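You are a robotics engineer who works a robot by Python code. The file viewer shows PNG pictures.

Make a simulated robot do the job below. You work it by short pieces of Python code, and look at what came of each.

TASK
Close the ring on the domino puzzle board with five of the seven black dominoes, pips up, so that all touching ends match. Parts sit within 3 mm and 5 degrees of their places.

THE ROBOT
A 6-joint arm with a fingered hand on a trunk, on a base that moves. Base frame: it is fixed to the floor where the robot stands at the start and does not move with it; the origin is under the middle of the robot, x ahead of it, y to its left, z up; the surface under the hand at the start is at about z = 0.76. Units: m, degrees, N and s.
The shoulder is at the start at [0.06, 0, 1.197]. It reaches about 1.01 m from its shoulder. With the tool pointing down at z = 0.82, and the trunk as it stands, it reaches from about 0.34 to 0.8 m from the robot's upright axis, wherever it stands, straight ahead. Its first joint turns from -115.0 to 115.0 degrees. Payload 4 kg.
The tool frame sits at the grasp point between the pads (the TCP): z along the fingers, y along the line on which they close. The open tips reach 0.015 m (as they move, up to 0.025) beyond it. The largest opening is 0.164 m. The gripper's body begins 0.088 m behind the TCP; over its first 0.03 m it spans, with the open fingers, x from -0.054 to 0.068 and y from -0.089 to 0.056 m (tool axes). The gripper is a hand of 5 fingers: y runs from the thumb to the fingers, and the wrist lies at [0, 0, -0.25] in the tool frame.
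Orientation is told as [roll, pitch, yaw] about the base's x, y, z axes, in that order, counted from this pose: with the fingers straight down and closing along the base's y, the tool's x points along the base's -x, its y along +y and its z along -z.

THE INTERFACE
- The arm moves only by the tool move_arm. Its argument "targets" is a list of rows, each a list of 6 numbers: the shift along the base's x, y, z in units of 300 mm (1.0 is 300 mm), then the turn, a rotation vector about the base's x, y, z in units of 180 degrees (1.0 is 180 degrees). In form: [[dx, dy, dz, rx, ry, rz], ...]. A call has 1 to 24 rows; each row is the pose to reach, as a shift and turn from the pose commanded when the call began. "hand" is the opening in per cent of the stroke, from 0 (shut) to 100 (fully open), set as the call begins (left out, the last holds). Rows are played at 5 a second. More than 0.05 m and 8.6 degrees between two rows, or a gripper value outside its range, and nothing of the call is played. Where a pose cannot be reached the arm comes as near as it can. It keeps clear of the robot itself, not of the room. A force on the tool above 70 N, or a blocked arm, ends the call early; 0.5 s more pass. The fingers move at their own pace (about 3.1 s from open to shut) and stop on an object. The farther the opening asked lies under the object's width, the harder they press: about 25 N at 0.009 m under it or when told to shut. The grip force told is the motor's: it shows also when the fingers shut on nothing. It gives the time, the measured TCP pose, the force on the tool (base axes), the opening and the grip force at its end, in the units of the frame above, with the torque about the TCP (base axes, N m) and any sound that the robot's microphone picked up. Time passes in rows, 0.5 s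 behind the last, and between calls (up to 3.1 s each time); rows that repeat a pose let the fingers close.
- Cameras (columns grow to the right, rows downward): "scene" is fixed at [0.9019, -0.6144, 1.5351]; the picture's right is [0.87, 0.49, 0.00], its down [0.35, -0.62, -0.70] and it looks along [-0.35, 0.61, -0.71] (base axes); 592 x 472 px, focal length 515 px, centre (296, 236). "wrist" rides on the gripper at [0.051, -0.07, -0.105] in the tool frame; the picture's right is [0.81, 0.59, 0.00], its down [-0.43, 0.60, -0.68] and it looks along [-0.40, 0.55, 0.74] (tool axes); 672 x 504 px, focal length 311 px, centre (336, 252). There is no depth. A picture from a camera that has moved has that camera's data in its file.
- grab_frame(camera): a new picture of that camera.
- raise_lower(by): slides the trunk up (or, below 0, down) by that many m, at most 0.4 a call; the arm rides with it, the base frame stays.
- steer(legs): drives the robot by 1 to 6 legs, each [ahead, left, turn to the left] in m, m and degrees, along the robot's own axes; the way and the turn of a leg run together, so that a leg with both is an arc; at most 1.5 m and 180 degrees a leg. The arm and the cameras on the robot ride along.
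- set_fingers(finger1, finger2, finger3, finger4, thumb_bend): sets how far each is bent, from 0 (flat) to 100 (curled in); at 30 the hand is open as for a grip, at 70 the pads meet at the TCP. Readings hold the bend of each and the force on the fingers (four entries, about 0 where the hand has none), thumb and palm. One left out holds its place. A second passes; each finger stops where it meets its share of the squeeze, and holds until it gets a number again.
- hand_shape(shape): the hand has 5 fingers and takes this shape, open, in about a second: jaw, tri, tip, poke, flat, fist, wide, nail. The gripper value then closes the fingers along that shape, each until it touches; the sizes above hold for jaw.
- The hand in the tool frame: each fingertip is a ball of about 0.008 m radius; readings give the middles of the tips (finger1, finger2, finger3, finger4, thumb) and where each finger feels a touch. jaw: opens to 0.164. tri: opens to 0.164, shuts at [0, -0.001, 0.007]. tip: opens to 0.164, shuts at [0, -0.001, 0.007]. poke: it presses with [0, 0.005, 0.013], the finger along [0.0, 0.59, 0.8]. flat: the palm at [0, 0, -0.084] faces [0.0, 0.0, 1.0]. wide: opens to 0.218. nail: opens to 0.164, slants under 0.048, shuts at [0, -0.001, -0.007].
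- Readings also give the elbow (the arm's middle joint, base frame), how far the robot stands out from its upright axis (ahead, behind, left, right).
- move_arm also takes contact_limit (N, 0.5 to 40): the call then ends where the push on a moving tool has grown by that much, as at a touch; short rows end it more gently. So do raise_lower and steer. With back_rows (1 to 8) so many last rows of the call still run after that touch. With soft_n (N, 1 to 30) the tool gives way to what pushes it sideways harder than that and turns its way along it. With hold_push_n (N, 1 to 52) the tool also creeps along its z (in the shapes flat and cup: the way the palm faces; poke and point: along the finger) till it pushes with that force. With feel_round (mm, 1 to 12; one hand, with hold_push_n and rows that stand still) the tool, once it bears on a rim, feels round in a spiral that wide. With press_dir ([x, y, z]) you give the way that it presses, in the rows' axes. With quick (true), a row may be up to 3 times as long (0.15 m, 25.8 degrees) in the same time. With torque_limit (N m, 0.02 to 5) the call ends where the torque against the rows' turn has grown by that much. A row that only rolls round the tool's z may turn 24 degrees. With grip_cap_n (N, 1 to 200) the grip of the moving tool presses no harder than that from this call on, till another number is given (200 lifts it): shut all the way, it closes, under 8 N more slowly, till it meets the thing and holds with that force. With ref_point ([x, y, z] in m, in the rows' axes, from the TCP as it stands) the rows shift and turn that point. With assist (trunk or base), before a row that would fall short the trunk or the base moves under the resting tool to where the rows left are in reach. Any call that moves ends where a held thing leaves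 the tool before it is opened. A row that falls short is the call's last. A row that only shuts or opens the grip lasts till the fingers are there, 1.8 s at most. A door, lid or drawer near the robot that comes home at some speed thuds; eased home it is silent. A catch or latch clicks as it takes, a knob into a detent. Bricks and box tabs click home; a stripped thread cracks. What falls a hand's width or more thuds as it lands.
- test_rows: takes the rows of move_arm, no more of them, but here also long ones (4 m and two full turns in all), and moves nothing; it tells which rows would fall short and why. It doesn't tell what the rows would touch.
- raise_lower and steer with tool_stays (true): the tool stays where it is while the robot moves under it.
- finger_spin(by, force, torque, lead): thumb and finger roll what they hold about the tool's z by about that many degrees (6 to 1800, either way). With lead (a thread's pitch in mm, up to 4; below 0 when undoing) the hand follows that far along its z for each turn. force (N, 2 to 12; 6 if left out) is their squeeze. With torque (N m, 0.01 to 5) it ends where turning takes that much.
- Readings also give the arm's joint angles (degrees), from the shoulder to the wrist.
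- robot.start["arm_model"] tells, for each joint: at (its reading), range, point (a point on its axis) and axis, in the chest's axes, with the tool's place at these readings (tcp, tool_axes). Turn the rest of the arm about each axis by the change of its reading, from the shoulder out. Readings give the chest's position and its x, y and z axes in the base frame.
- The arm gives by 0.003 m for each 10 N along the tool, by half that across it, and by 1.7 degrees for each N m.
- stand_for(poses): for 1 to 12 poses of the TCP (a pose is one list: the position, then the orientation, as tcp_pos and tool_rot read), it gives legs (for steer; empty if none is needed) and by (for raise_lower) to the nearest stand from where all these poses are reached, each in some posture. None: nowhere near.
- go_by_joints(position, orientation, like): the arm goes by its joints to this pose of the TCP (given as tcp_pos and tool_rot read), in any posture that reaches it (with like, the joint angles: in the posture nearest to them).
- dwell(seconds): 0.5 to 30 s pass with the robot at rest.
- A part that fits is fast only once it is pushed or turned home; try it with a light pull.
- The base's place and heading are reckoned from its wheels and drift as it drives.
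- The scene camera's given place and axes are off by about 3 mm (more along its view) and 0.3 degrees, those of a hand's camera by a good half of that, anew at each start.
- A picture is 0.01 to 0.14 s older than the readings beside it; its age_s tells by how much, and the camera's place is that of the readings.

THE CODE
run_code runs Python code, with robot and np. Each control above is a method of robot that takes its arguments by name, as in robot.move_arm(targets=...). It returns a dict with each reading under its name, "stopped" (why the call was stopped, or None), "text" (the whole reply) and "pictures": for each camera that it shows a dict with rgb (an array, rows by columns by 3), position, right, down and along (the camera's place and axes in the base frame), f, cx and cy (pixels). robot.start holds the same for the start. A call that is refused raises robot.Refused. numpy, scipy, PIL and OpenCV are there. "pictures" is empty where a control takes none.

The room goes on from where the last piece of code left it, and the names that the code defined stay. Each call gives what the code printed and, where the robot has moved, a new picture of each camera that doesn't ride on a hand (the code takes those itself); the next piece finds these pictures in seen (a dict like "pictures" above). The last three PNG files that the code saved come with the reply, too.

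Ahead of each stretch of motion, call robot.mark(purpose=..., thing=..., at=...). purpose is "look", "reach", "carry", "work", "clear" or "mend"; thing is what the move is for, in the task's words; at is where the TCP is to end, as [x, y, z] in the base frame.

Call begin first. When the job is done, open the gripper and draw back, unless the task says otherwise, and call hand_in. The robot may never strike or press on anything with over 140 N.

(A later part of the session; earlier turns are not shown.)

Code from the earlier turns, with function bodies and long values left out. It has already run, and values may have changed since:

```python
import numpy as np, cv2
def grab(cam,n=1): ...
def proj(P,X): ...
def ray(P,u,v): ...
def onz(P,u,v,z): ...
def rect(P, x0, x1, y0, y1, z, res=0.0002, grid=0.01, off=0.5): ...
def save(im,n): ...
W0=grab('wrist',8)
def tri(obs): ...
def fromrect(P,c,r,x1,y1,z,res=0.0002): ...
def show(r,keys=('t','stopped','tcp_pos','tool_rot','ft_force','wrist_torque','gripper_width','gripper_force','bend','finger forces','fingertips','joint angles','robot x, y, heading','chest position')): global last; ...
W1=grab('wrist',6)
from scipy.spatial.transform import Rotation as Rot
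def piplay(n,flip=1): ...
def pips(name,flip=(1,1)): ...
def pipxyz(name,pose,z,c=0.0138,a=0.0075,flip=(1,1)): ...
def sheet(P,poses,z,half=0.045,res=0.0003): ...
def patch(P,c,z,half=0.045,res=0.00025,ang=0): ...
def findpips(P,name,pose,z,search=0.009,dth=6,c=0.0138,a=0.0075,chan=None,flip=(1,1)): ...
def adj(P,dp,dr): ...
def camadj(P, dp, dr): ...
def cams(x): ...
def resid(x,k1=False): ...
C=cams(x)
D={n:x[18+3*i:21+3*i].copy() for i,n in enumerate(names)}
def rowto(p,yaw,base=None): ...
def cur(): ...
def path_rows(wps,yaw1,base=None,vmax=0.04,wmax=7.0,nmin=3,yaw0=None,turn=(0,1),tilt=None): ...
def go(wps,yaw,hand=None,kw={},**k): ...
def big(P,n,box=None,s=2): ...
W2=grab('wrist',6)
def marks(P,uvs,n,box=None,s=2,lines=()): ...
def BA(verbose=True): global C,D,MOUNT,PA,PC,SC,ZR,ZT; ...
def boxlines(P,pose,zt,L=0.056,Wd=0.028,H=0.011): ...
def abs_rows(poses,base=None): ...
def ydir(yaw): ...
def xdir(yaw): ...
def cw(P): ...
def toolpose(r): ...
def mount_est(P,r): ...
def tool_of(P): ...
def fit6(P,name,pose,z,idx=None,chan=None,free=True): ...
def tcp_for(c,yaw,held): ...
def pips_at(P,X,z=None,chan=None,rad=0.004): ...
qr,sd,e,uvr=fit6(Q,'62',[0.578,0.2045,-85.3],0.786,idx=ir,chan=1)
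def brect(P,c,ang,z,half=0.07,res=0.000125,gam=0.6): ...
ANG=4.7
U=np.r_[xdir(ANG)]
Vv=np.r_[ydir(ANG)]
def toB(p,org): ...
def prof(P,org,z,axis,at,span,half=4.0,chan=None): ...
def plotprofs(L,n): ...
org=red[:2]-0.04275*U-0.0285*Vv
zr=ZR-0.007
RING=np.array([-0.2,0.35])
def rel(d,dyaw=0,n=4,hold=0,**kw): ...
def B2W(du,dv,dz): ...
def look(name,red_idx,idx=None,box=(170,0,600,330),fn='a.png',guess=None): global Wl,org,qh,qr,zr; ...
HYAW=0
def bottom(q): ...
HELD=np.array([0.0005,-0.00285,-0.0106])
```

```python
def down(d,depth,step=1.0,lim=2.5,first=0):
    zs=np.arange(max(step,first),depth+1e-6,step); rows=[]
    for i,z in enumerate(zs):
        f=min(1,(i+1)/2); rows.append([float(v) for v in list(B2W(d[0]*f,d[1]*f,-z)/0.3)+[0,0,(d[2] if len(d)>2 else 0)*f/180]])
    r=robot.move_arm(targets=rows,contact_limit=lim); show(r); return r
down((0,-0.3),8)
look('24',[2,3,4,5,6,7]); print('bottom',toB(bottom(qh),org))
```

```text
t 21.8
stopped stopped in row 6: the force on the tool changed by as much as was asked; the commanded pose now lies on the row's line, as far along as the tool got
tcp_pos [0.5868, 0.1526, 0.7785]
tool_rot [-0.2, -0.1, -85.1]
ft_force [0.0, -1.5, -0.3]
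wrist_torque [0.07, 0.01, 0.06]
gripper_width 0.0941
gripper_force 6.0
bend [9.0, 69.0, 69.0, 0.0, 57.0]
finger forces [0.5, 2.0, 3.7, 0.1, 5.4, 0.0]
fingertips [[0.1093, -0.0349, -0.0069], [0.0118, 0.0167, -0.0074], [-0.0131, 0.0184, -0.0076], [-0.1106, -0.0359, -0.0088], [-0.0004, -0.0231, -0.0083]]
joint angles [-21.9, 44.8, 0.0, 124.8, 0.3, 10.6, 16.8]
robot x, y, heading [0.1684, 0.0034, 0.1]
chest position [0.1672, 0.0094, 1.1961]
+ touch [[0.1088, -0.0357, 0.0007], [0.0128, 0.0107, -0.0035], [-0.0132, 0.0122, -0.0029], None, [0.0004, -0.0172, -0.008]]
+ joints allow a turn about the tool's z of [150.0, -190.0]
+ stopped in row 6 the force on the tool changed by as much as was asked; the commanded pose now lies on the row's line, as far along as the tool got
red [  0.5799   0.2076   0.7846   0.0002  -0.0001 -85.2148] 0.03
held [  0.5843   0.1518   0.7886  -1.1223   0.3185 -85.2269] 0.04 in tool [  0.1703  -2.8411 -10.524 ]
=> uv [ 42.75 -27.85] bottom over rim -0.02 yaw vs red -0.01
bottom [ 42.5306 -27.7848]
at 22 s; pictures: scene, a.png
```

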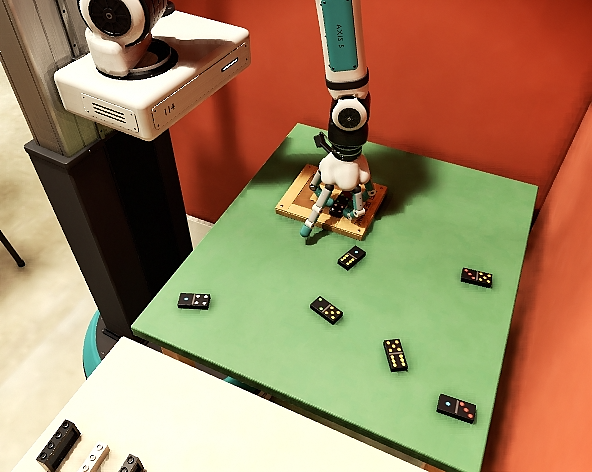

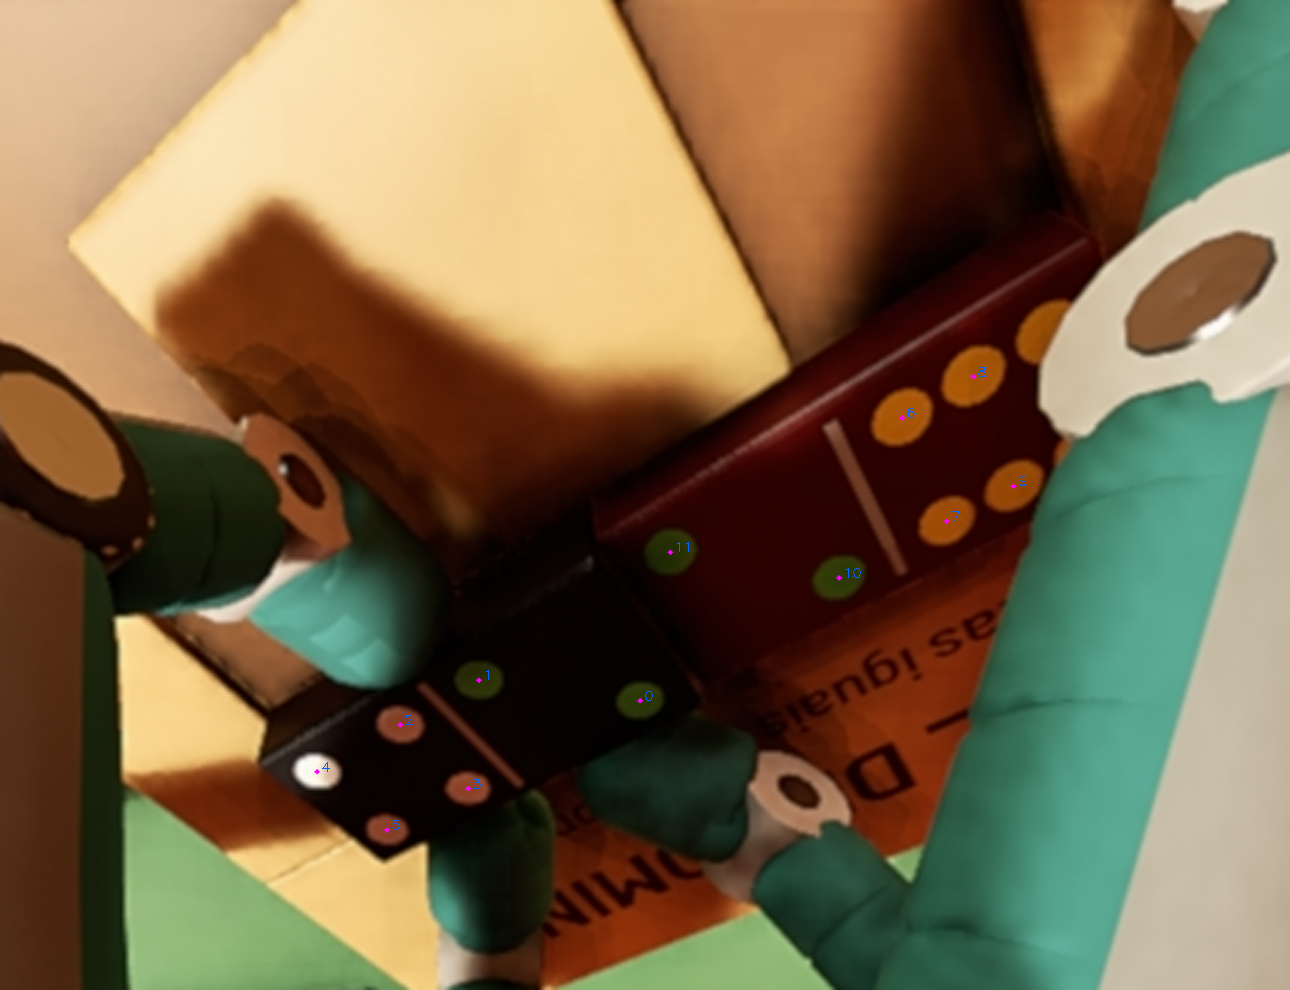

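```python
robot.mark(purpose='clear',thing='black domino 2-4',at=[0.587,0.1525,0.82])
r=robot.move_arm(targets=[[0,0,0,0,0,0]]*2,hand=25); show(r)
gq=qh.copy(); gq[2]-=0.003
look('24',[2,3,4,5,6,7],guess=gq); print('bottom',toB(bottom(qh),org))
```

```text
t 23.4
stopped None
tcp_pos [0.5868, 0.1536, 0.7793]
tool_rot [-0.3, 0.1, -85.1]
ft_force [0.0, 1.1, 1.8]
wrist_torque [0.22, 0.07, 0.02]
gripper_width 0.0393
gripper_force 0.1
bend [10.0, 65.0, 65.0, 0.0, 54.0]
finger forces [2.3, 0.0, 0.0, 0.0, 0.0, 0.1]
fingertips [[0.1055, -0.0339, -0.005], [0.0146, 0.023, -0.0071], [-0.0166, 0.0215, -0.0062], [-0.1106, -0.0359, -0.0088], [0.0003, -0.0282, -0.0074]]
joint angles [-21.8, 44.7, 0.0, 124.8, 1.5, 10.6, 15.5]
robot x, y, heading [0.1684, 0.0034, 0.1]
chest position [0.167, 0.0096, 1.1962]
+ mean force [-0.23, -0.37, 1.6]
+ touch [[0.1047, -0.0339, 0.0009], None, None, None, None]
+ joints allow a turn about the tool's z of [150.0, -190.0]
red [  0.5704   0.2098   0.8056   0.0943   0.2044 -82.6853] 11.12
held [  0.5846   0.1527   0.7859   0.0836  -0.0271 -85.246 ] 0.04 in tool [-0.6342 -2.7404 -6.3927]
=> uv [ 52.44 -29.96] bottom over rim -23.61 yaw vs red -2.56
bottom [ 52.4584 -29.9637]
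at 23 s; pictures: scene, a.png
```

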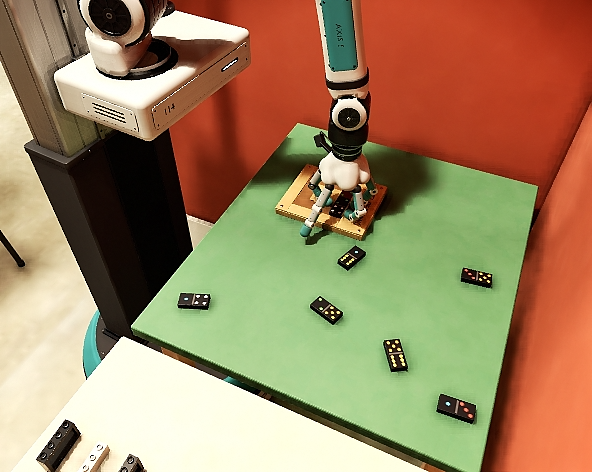

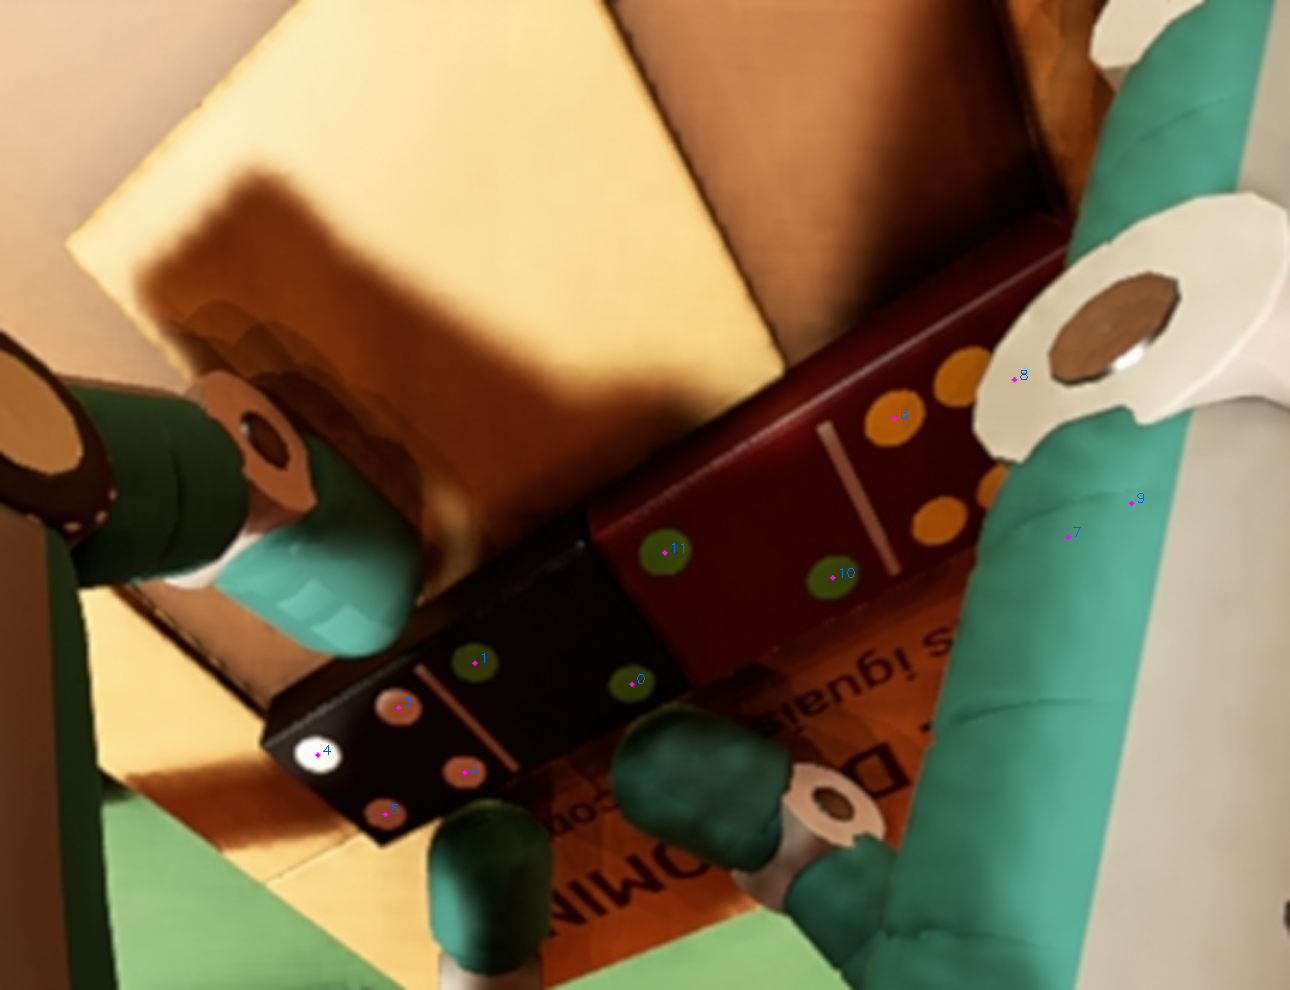

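```python
look('24',[2,3,6,7],guess=qh); print('bottom',toB(bottom(qh),org))
PLACED={'24':toB(qh,org)}
Cs=C['S0']
def azline(P,uv):
    d=ray(P,*uv)[:2]; return P['position'][:2],d/np.linalg.norm(d)
L=[azline(Cs,(591,102)),azline(Cs,(532,232)),azline(C['W1'],(375.3,345)),azline(C['W1'],(380,402)),azline(C['W2'],(597,452)),azline(C['W2'],(622,500))]
for o,d in L: print(o,d, o+d*(0.56-o[1])/d[1])
for uv in [(537,186),(484,471),(510,330)]: print('table edge',onz(Cs,*uv,0.7603))
for uv in [(0,163),(75,195),(210,251),(305,292),(455,355)]: print('table edge W2',onz(C['W2'],*uv,0.7603))
big(W1,'a.png',(0,0,200,150),6); big(W0,'b.png',(0,0,200,150),6); big(W2,'c.png',(520,380,672,504),6)
```

```text
red [  0.5802   0.2086   0.7857  -0.0001  -0.0003 -85.2339] 0.03
held [  0.5846   0.1527   0.7859   0.0838  -0.0331 -85.2425] 0.04 in tool [-0.6301 -2.746  -6.3965]
=> uv [ 42.79 -28.02] bottom over rim -3.71 yaw vs red -0.01
bottom [ 42.8041 -28.0242]
[ 0.9042 -0.6125] [0.0607 0.9982] [0.9755 0.56  ]
[ 0.9042 -0.6125] [0.0642 0.9979] [0.9797 0.56  ]
[ 0.6305 -0.1316] [0.4638 0.8859] [0.9926 0.56  ]
[ 0.6305 -0.1316] [0.4674 0.8841] [0.9961 0.56  ]
[ 0.8156 -0.0812] [0.2564 0.9666] [0.9857 0.56  ]
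[ 0.8156 -0.0812] [0.2576 0.9662] [0.9866 0.56  ]
table edge [0.9411 0.4664 0.7603]
table edge [ 1.0076 -0.2336  0.7603]
table edge [0.982  0.0321 0.7603]
table edge W2 [ 0.9958 -0.1757  0.7603]
table edge W2 [ 0.993  -0.1394  0.7603]
table edge W2 [ 0.9851 -0.0574  0.7603]
table edge W2 [0.9794 0.0197 0.7603]
table edge W2 [0.9643 0.1936 0.7603]
at 23 s; pictures: a.png, b.png, c.png
```

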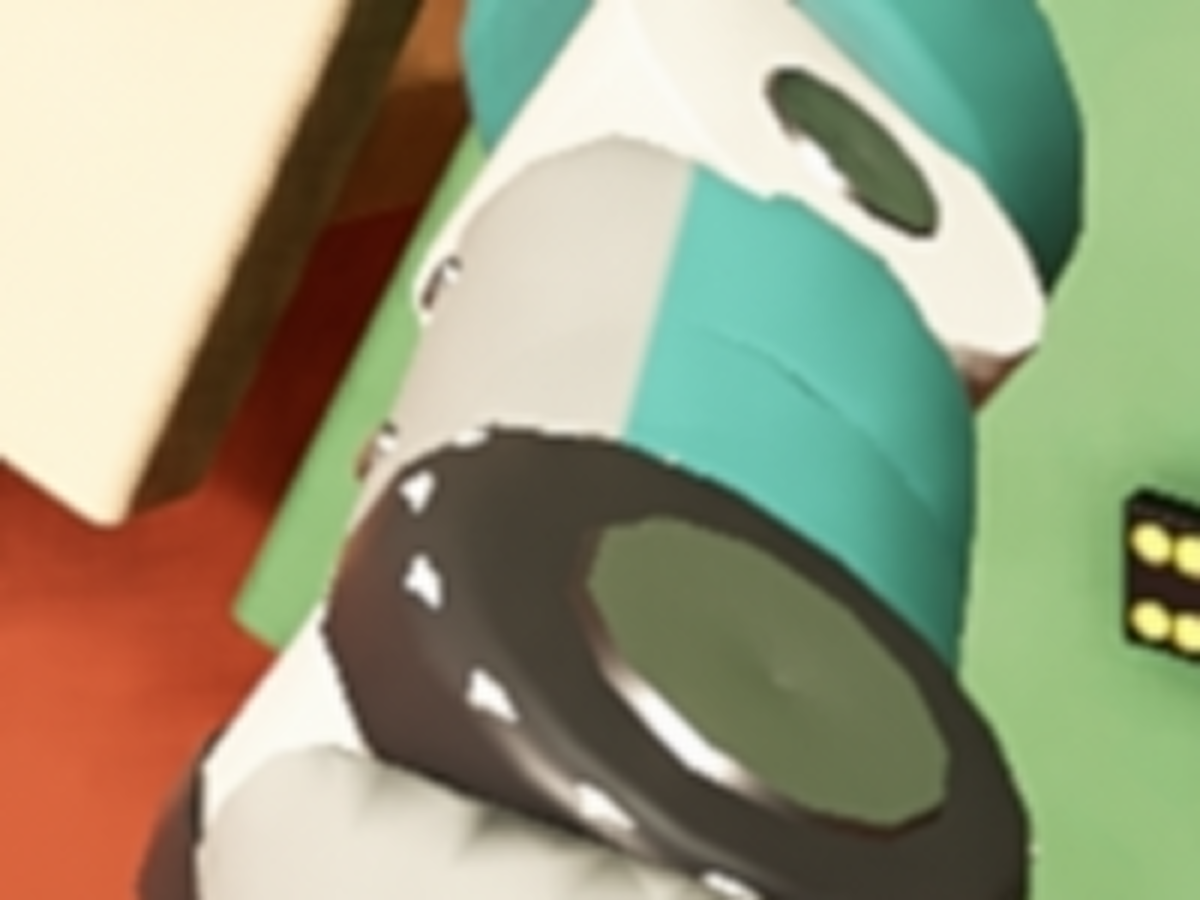

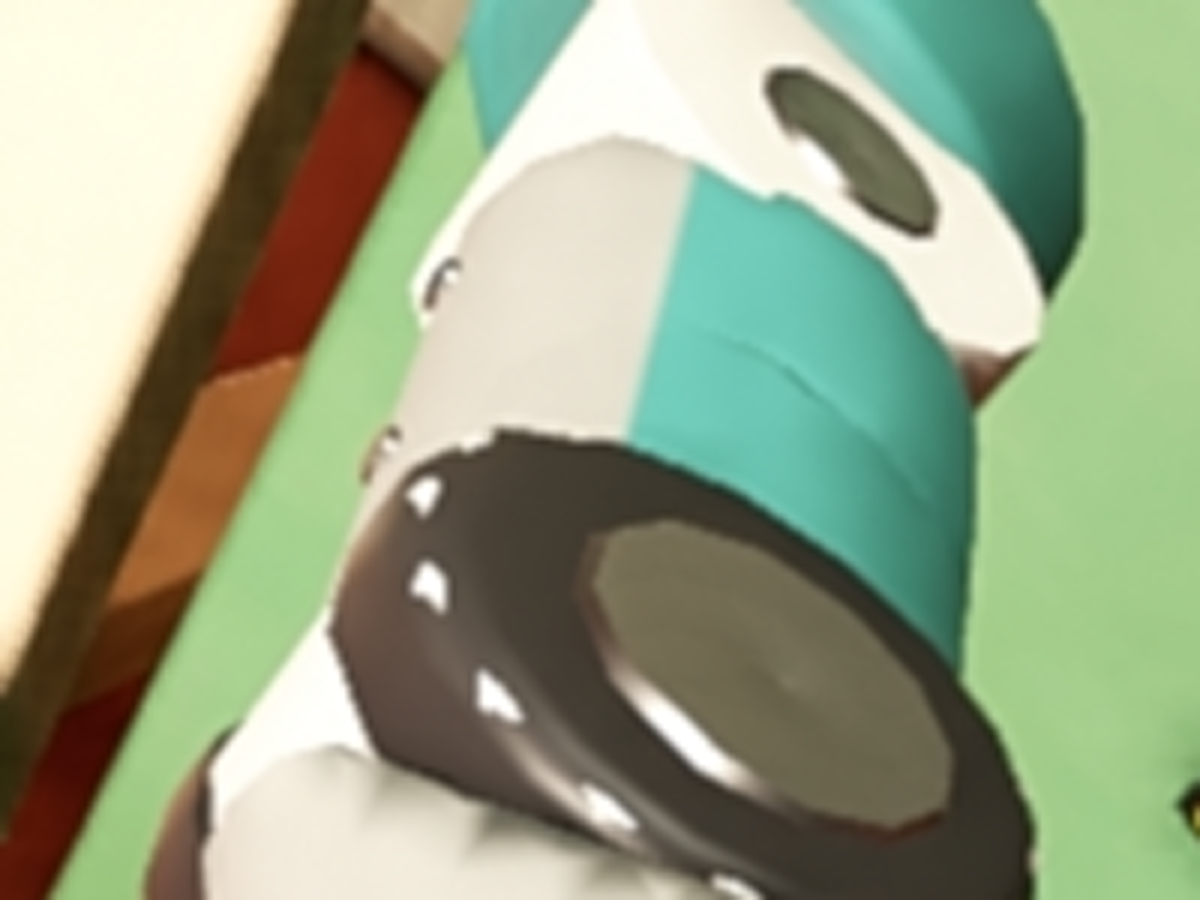

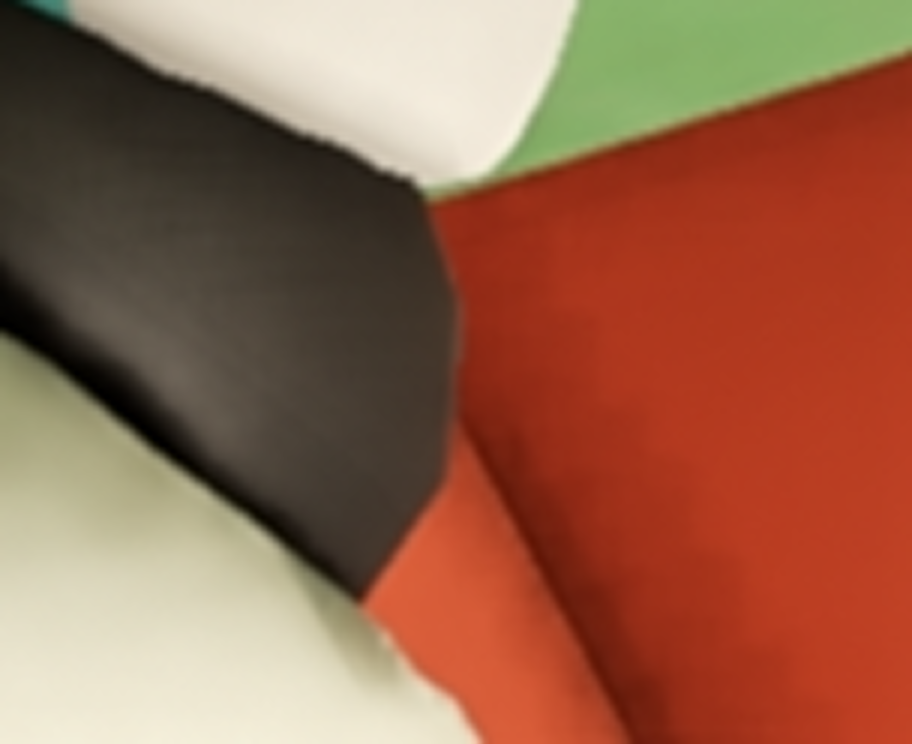

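```python
for z in (0.0,0.08,0.12): 
    for uv in [(60,7),(70,15)]:
        X=onz(C['W0'],*uv,z); print(z,X,'dist to wall plane',(np.array([0.975,0.521])-X[:2])@xdir(4.9))
r=rel([0,0,0.06],n=4)
r=robot.hand_shape(shape='jaw'); show(r)
W7=grab('wrist',6); big(W7,'a.png')
```

```text
0.0 [ 1.1763 -0.5431  0.    ] dist to wall plane -0.10968956712871271
0.0 [ 1.1723 -0.5168  0.    ] dist to wall plane -0.10795779633964438
0.08 [ 1.1274 -0.5154  0.08  ] dist to wall plane -0.06332016808131631
0.08 [ 1.1237 -0.491   0.08  ] dist to wall plane -0.061706926083191393
0.12 [ 1.1029 -0.5016  0.12  ] dist to wall plane -0.040135468557618244
0.12 [ 1.0994 -0.478   0.12  ] dist to wall plane -0.03858149095496521
t 24.7
stopped None
tcp_pos [0.5848, 0.1523, 0.8391]
tool_rot [-0.3, -0.1, -85.1]
ft_force [-0.1, 1.0, 0.4]
wrist_torque [0.0, 0.02, 0.0]
gripper_width 0.0401
gripper_force 0.0
bend [0.0, 65.0, 65.0, 0.0, 54.0]
finger forces [0.0, 0.0, 0.2, 0.0, 0.0, 0.0]
fingertips [[0.1114, -0.0363, -0.0091], [0.0163, 0.0224, -0.0065], [-0.0168, 0.0227, -0.0069], [-0.1124, -0.0372, -0.0109], [0.0003, -0.0282, -0.0074]]
joint angles [-21.9, 34.6, 0.0, 128.6, 0.0, 17.0, 17.2]
robot x, y, heading [0.1684, 0.0034, 0.1]
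chest position [0.167, 0.0095, 1.1961]
+ joints allow a turn about the tool's z of [150.0, -190.0]
t 25.6
stopped None
tcp_pos [0.5851, 0.1525, 0.839]
tool_rot [-0.3, -0.1, -85.1]
ft_force [0.4, 0.6, -0.1]
wrist_torque [0.01, -0.02, 0.03]
gripper_width 0.1566
gripper_force 0.0
bend [29.0, 31.0, 31.0, 29.0, 32.0]
finger forces [0.1, 0.0, 0.1, 0.1, 0.1, 0.0]
fingertips [[0.0865, -0.0282, 0.0065], [0.0506, 0.0712, 0.0074], [-0.0512, 0.0709, 0.0068], [-0.088, -0.0285, 0.0059], [0.0001, -0.0874, 0.0074]]
joint angles [-21.9, 34.6, 0.0, 128.5, 0.0, 17.0, 17.2]
robot x, y, heading [0.1684, 0.0034, 0.1]
chest position [0.167, 0.0096, 1.1962]
at 26 s; pictures: scene, a.png
```

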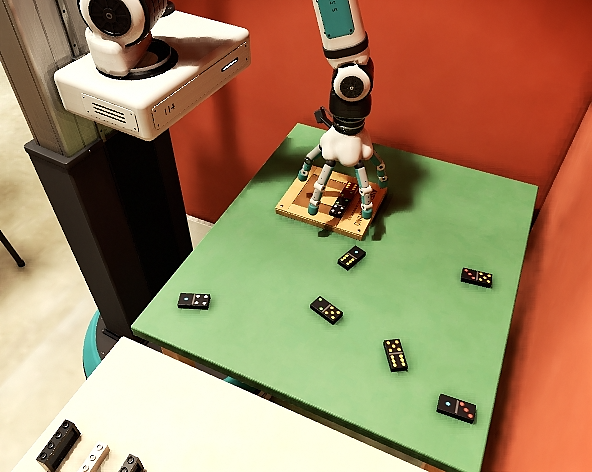

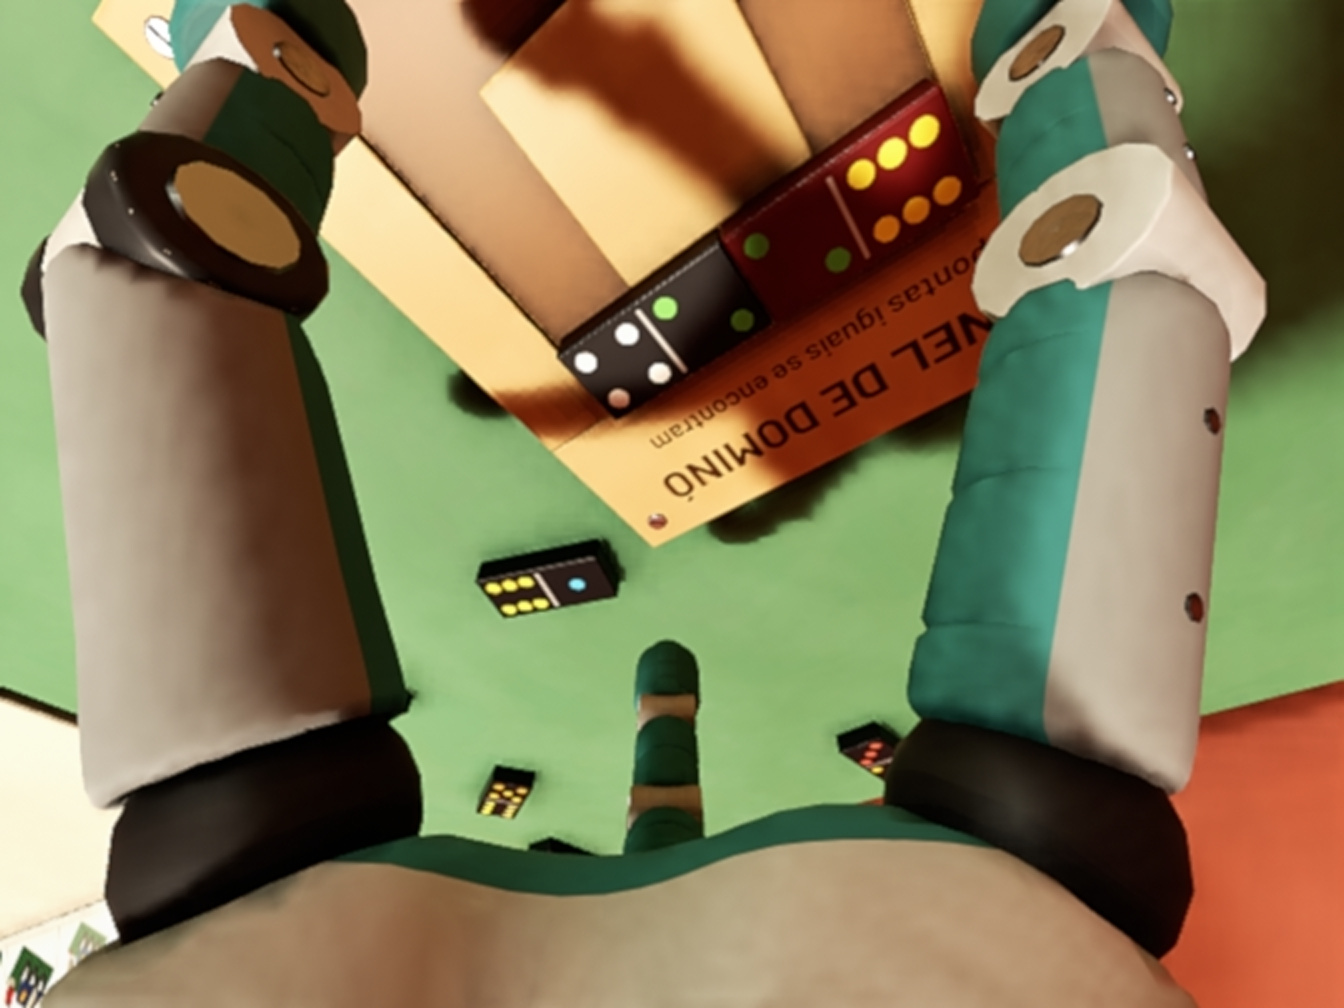

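```python
g=D['13'][:2]+0.0025*ydir(8.75)
robot.mark(purpose='reach',thing='black domino 1-3',at=[*map(float,g),0.777])
r=go([[g[0]-0.03,g[1]+0.025,0.835],[*g,0.805]],8.75,hand=43,vmax=0.034,turn=(0,0.85),kw={})
W8=grab('wrist',6); S8=grab('scene',3); big(W8,'a.png'); big(S8,'b.png',(380,250,592,472),5)
```

```text
rows 19
t 30.0
stopped None
tcp_pos [0.9441, -0.16, 0.8049]
tool_rot [0.2, 0.3, 8.5]
ft_force [-0.7, -0.4, -0.4]
wrist_torque [0.01, 0.0, -0.01]
gripper_width 0.0704
gripper_force 0.0
bend [53.0, 53.0, 53.0, 53.0, 52.0]
finger forces [0.0, 0.0, 0.0, 0.1, 0.0, 0.0]
fingertips [[0.0405, -0.0144, 0.0079], [0.0266, 0.0355, 0.0071], [-0.0251, 0.035, 0.0073], [-0.0405, -0.0136, 0.0076], [0.0004, -0.0436, 0.0061]]
joint angles [13.2, 83.5, 0.0, 32.3, 0.2, 64.4, -111.8]
robot x, y, heading [0.1683, 0.0034, 0.1]
chest position [0.1697, 0.0059, 1.1961]
+ joints allow a turn about the tool's z of [280.0, -60.0]
at 30 s; pictures: scene, a.png, b.png
```

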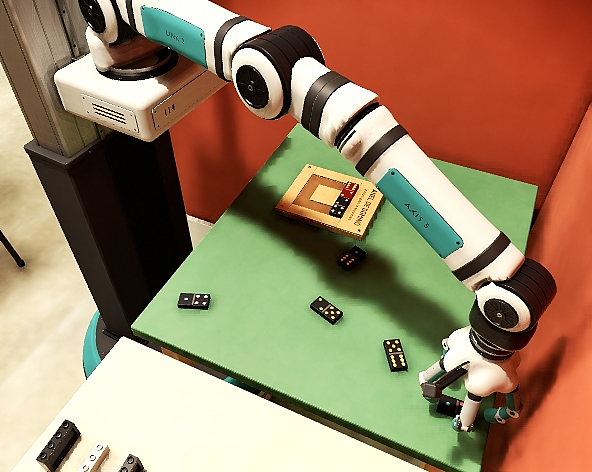

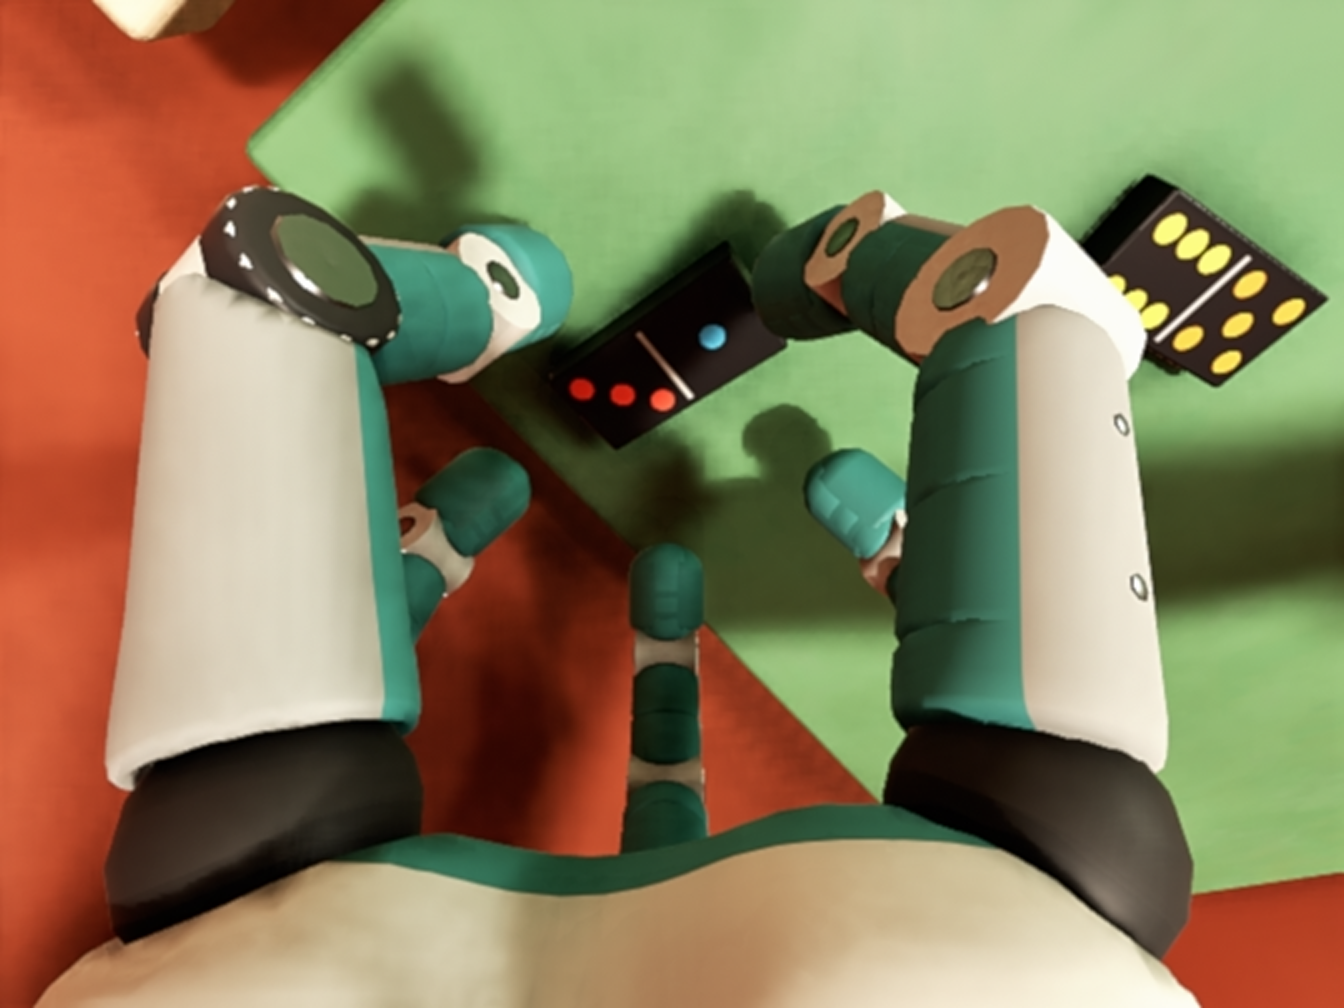

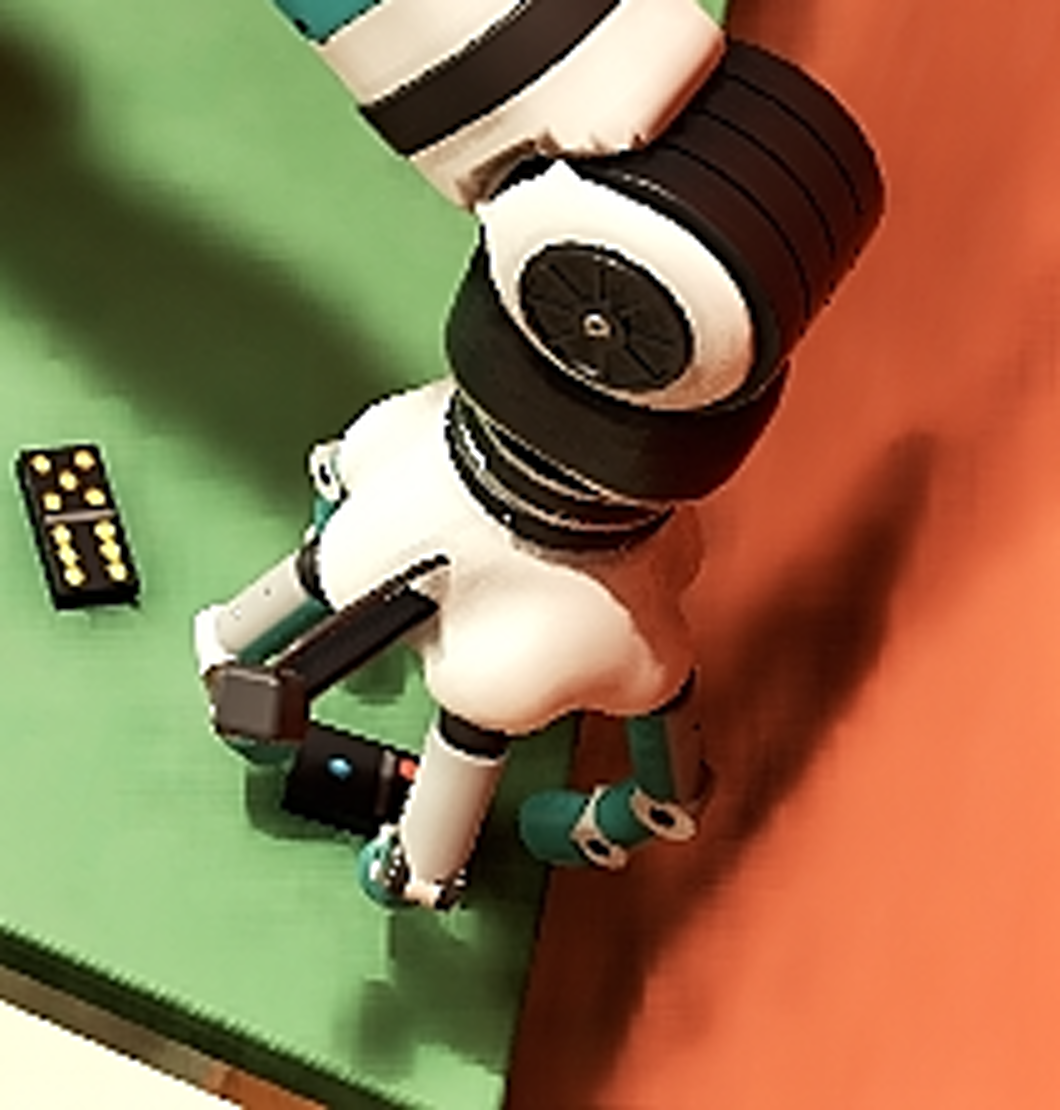

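```python
def see(name,idx=None,free=False,fn='a.png',box=(170,60,530,340),guess=None,chan=None):
    global Wl
    Wl=grab('wrist',6); P=cw(Wl); p,R=tool_of(Wl)
    gp,gz=(D[name],ZT) if guess is None else (guess[[0,1,5]],guess[2])
    q,sd,e,uv=fit6(P,name,gp,gz,idx=idx,free=free,chan=chan)
    yaw=np.degrees(np.arctan2(-R[1,0],-R[0,0])); t=R.T@(q[:3]-p)
    print(name,q,'sd',sd[:3]*1000,'err',round(e,2),'| in tool',t*1000,'dyaw',round((q[5]-yaw+90)%180-90,2))
    marks(Wl,uv,fn,box,3); return q,t,(q[5]-yaw+90)%180-90,R
def to_grasp(t,dyaw,R,want):
    d=R@(t-np.array(want)); return d
q,t,dy,R=see('13')
d=to_grasp(t,dy,R,[0,-0.0025,0.0056]); print(d,dy)
```

```text
13 [ 0.942  -0.1644  0.7718  0.     -0.      8.7044] sd [0.0824 0.1336 0.2505] err 0.02 | in tool [ 3.1238 -3.7975 33.989 ] dyaw 0.13
[-0.003  -0.0017 -0.0284] 0.12762721055267434
at 30 s; pictures: a.png
```

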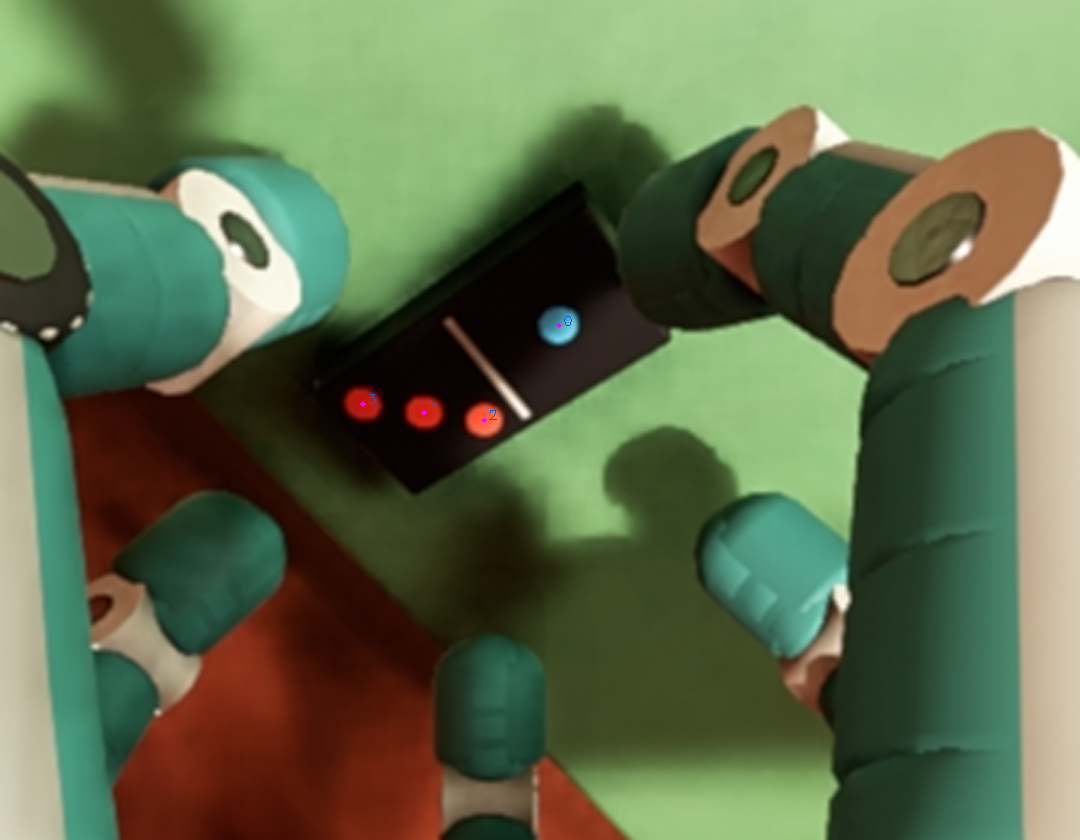

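```python
def descend(d,dyaw=0,lim=2.0,**kw):
    H=-d[2]; zs=[H*0.3,H*0.6,max(H*0.8,H-0.005),H-0.002,H]; fs=[0.7,1,1,1,1]
    rows=[[float(v) for v in [d[0]*f/0.3,d[1]*f/0.3,-z/0.3,0,0,dyaw*f/180]] for z,f in zip(zs,fs)]
    t=robot.test_rows(targets=rows)['text']; assert t.startswith('every row'),t
    r=robot.move_arm(targets=rows,contact_limit=lim,**kw); show(r); return r
descend(d,dy)
q,t,dy,R=see('13',box=(170,100,530,380))
```

```text
t 32.2
stopped None
tcp_pos [0.9411, -0.1619, 0.7763]
tool_rot [0.2, 0.3, 8.5]
ft_force [-0.1, 0.7, 0.1]
wrist_torque [-0.02, 0.01, 0.01]
gripper_width 0.0705
gripper_force 0.0
bend [53.0, 53.0, 53.0, 53.0, 52.0]
finger forces [0.0, 0.0, 0.1, 0.1, 0.1, 0.1]
fingertips [[0.0405, -0.0144, 0.0079], [0.0266, 0.0355, 0.0071], [-0.0251, 0.035, 0.0073], [-0.0405, -0.0136, 0.0076], [0.0004, -0.0436, 0.0061]]
joint angles [13.5, 87.4, 0.0, 29.0, 0.2, 63.6, -112.0]
robot x, y, heading [0.1684, 0.0034, 0.1]
chest position [0.1697, 0.0059, 1.1961]
+ joints allow a turn about the tool's z of [280.0, -60.0]
13 [ 0.9413 -0.1639  0.7714 -0.      0.      8.6974] sd [0.0788 0.1269 0.1811] err 0.02 | in tool [ 0.005  -1.4663  5.3016] dyaw 0.17
at 32 s; pictures: scene, a.png
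```

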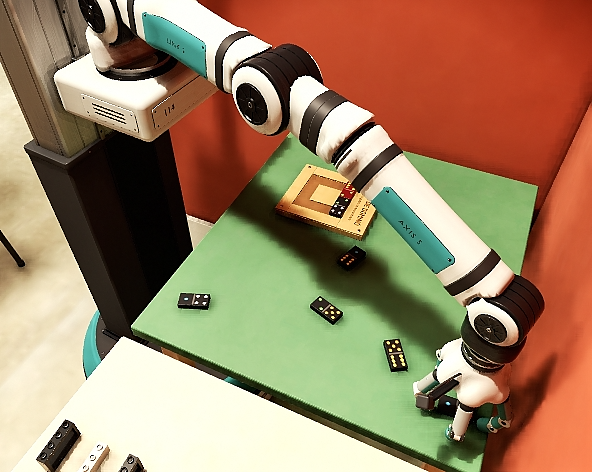

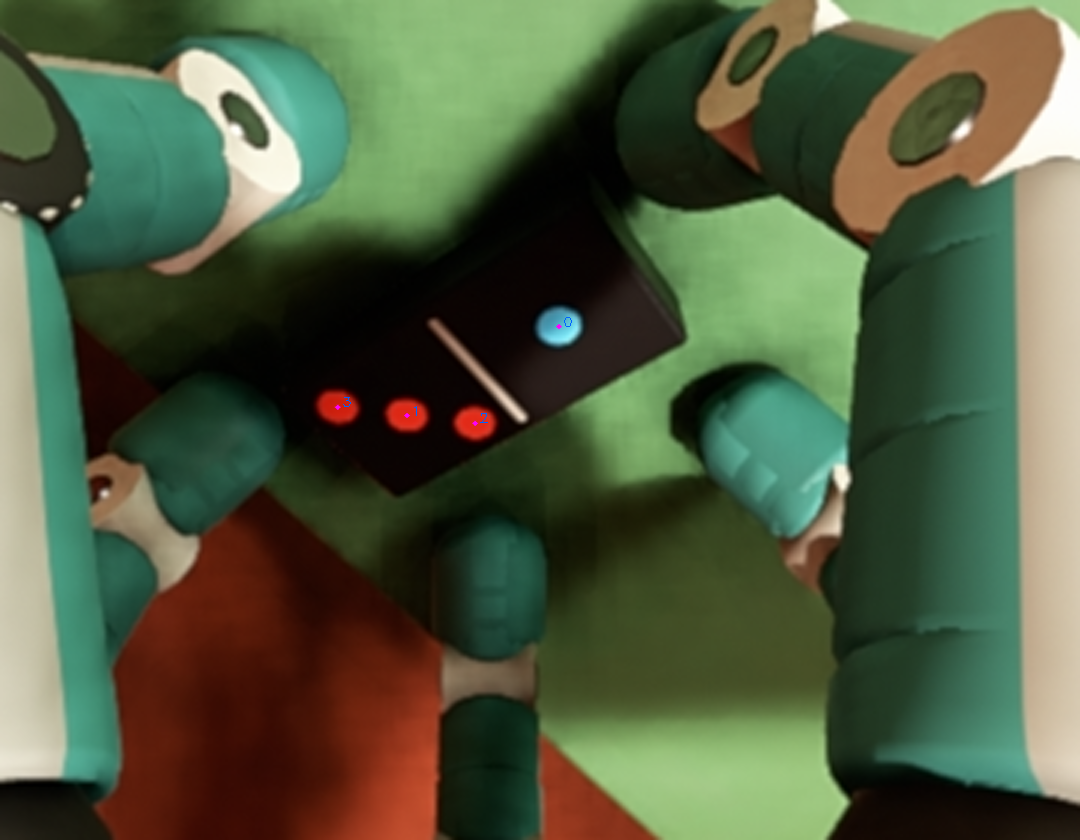

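```python
r=robot.move_arm(targets=[[0,0,0,0,0,0]]*4,hand=0,grip_cap_n=7); show(r)
q,t,dy,R=see('13',box=(170,100,530,380),free=True)
```

```text
t 34.8
stopped None
tcp_pos [0.9409, -0.1619, 0.7758]
tool_rot [0.2, 0.3, 8.5]
ft_force [0.0, 0.1, 1.2]
wrist_torque [-0.02, -0.02, -0.02]
gripper_width 0.0363
gripper_force 7.1
bend [57.0, 65.0, 64.0, 57.0, 63.0]
finger forces [5.8, 5.9, 4.4, 6.5, 7.0, 0.0]
fingertips [[0.033, -0.0096, 0.0057], [0.0115, 0.017, 0.0059], [-0.0115, 0.0164, 0.0058], [-0.0345, -0.0112, 0.0063], [0.0, -0.0216, 0.0063]]
joint angles [13.5, 87.5, 0.0, 28.9, 0.2, 63.7, -112.0]
robot x, y, heading [0.1684, 0.0034, 0.1]
chest position [0.1698, 0.0058, 1.1961]
+ mean force [0.13, 0.05, 0.72]
+ touch [[0.0279, -0.0104, 0.006], [0.0114, 0.0112, 0.0058], [-0.0117, 0.0105, 0.0057], [-0.0276, -0.0117, 0.0064], [0.0001, -0.0169, 0.0059]]
+ joints allow a turn about the tool's z of [280.0, -60.0]
13 [ 0.9411 -0.1653  0.772   0.1817  0.3234  9.6937] sd [0.1551 0.3064 0.4597] err 0.01 | in tool [ 0.2225 -2.9542  4.1871] dyaw 1.16
at 35 s; pictures: scene, a.png
```

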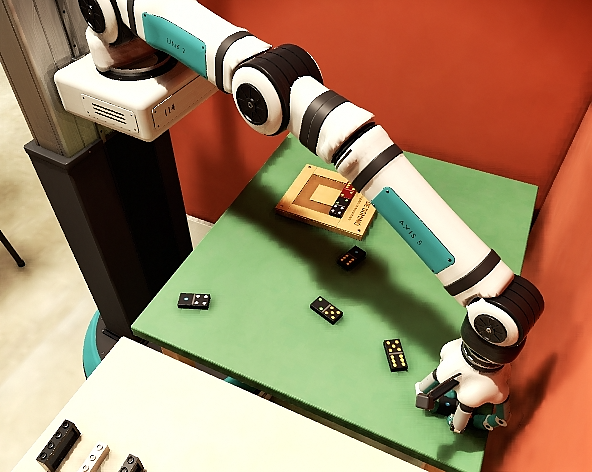

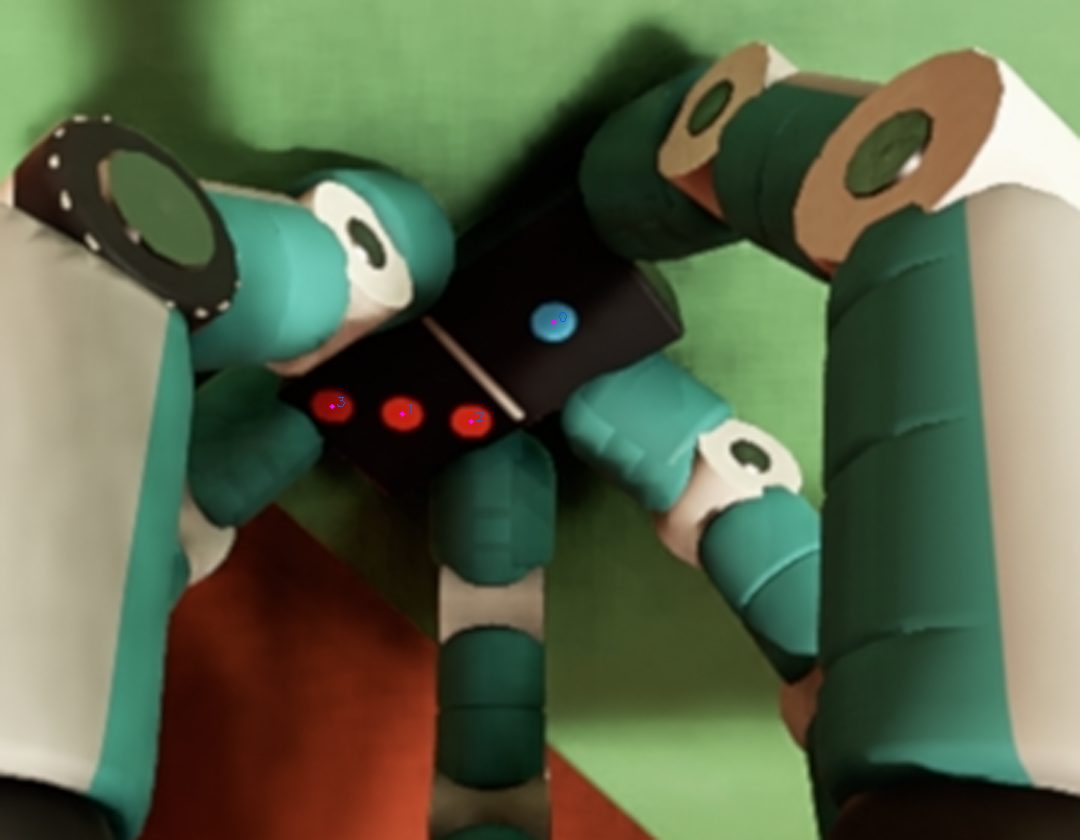

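```python
ORG=np.array([0.5385,0.1766]); ZRIM=0.7782
HELD=t.copy(); HYAW=dy
def slot(u,v): return ORG+(u*U+v*Vv)/1000
yaw=94.7-HYAW; g=tcp_for(slot(-42.5,-28.5),yaw,HELD); zt=ZRIM+0.011+HELD[2]
robot.mark(purpose='carry',thing='black domino 1-3',at=[*map(float,g),float(zt)])
p0=cur()['p']
r=go([[p0[0]-0.003,p0[1],0.835],[*g,0.845],[*g,zt+0.009]],yaw,vmax=0.036,turn=(0.2,0.92))
W9=grab('wrist',6); big(W9,'a.png')
```

```text
rows 20
t 39.9
stopped None
tcp_pos [0.4965, 0.1442, 0.802]
tool_rot [0.0, -0.4, 93.9]
ft_force [-0.7, 0.8, -0.8]
wrist_torque [0.0, -0.01, -0.01]
gripper_width 0.0361
gripper_force 7.2
bend [57.0, 65.0, 64.0, 57.0, 62.0]
finger forces [6.6, 6.0, 3.9, 6.9, 8.3, 0.1]
fingertips [[0.0337, -0.0104, 0.0058], [0.0116, 0.0163, 0.0064], [-0.0134, 0.0162, 0.006], [-0.0334, -0.0129, 0.006], [0.0, -0.0234, 0.0069]]
joint angles [-26.6, 37.0, 0.0, 140.4, 8.0, 2.4, -165.2]
robot x, y, heading [0.1683, 0.0034, 0.1]
chest position [0.1674, 0.0089, 1.1969]
+ touch [[0.0274, -0.011, 0.0063], [0.0124, 0.0098, 0.0066], [-0.0135, 0.0103, 0.0057], [-0.0285, -0.0125, 0.0055], [0.0003, -0.0181, 0.0063]]
+ joints allow a turn about the tool's z of [350.0, -20.0]
at 40 s; pictures: scene, a.png
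```

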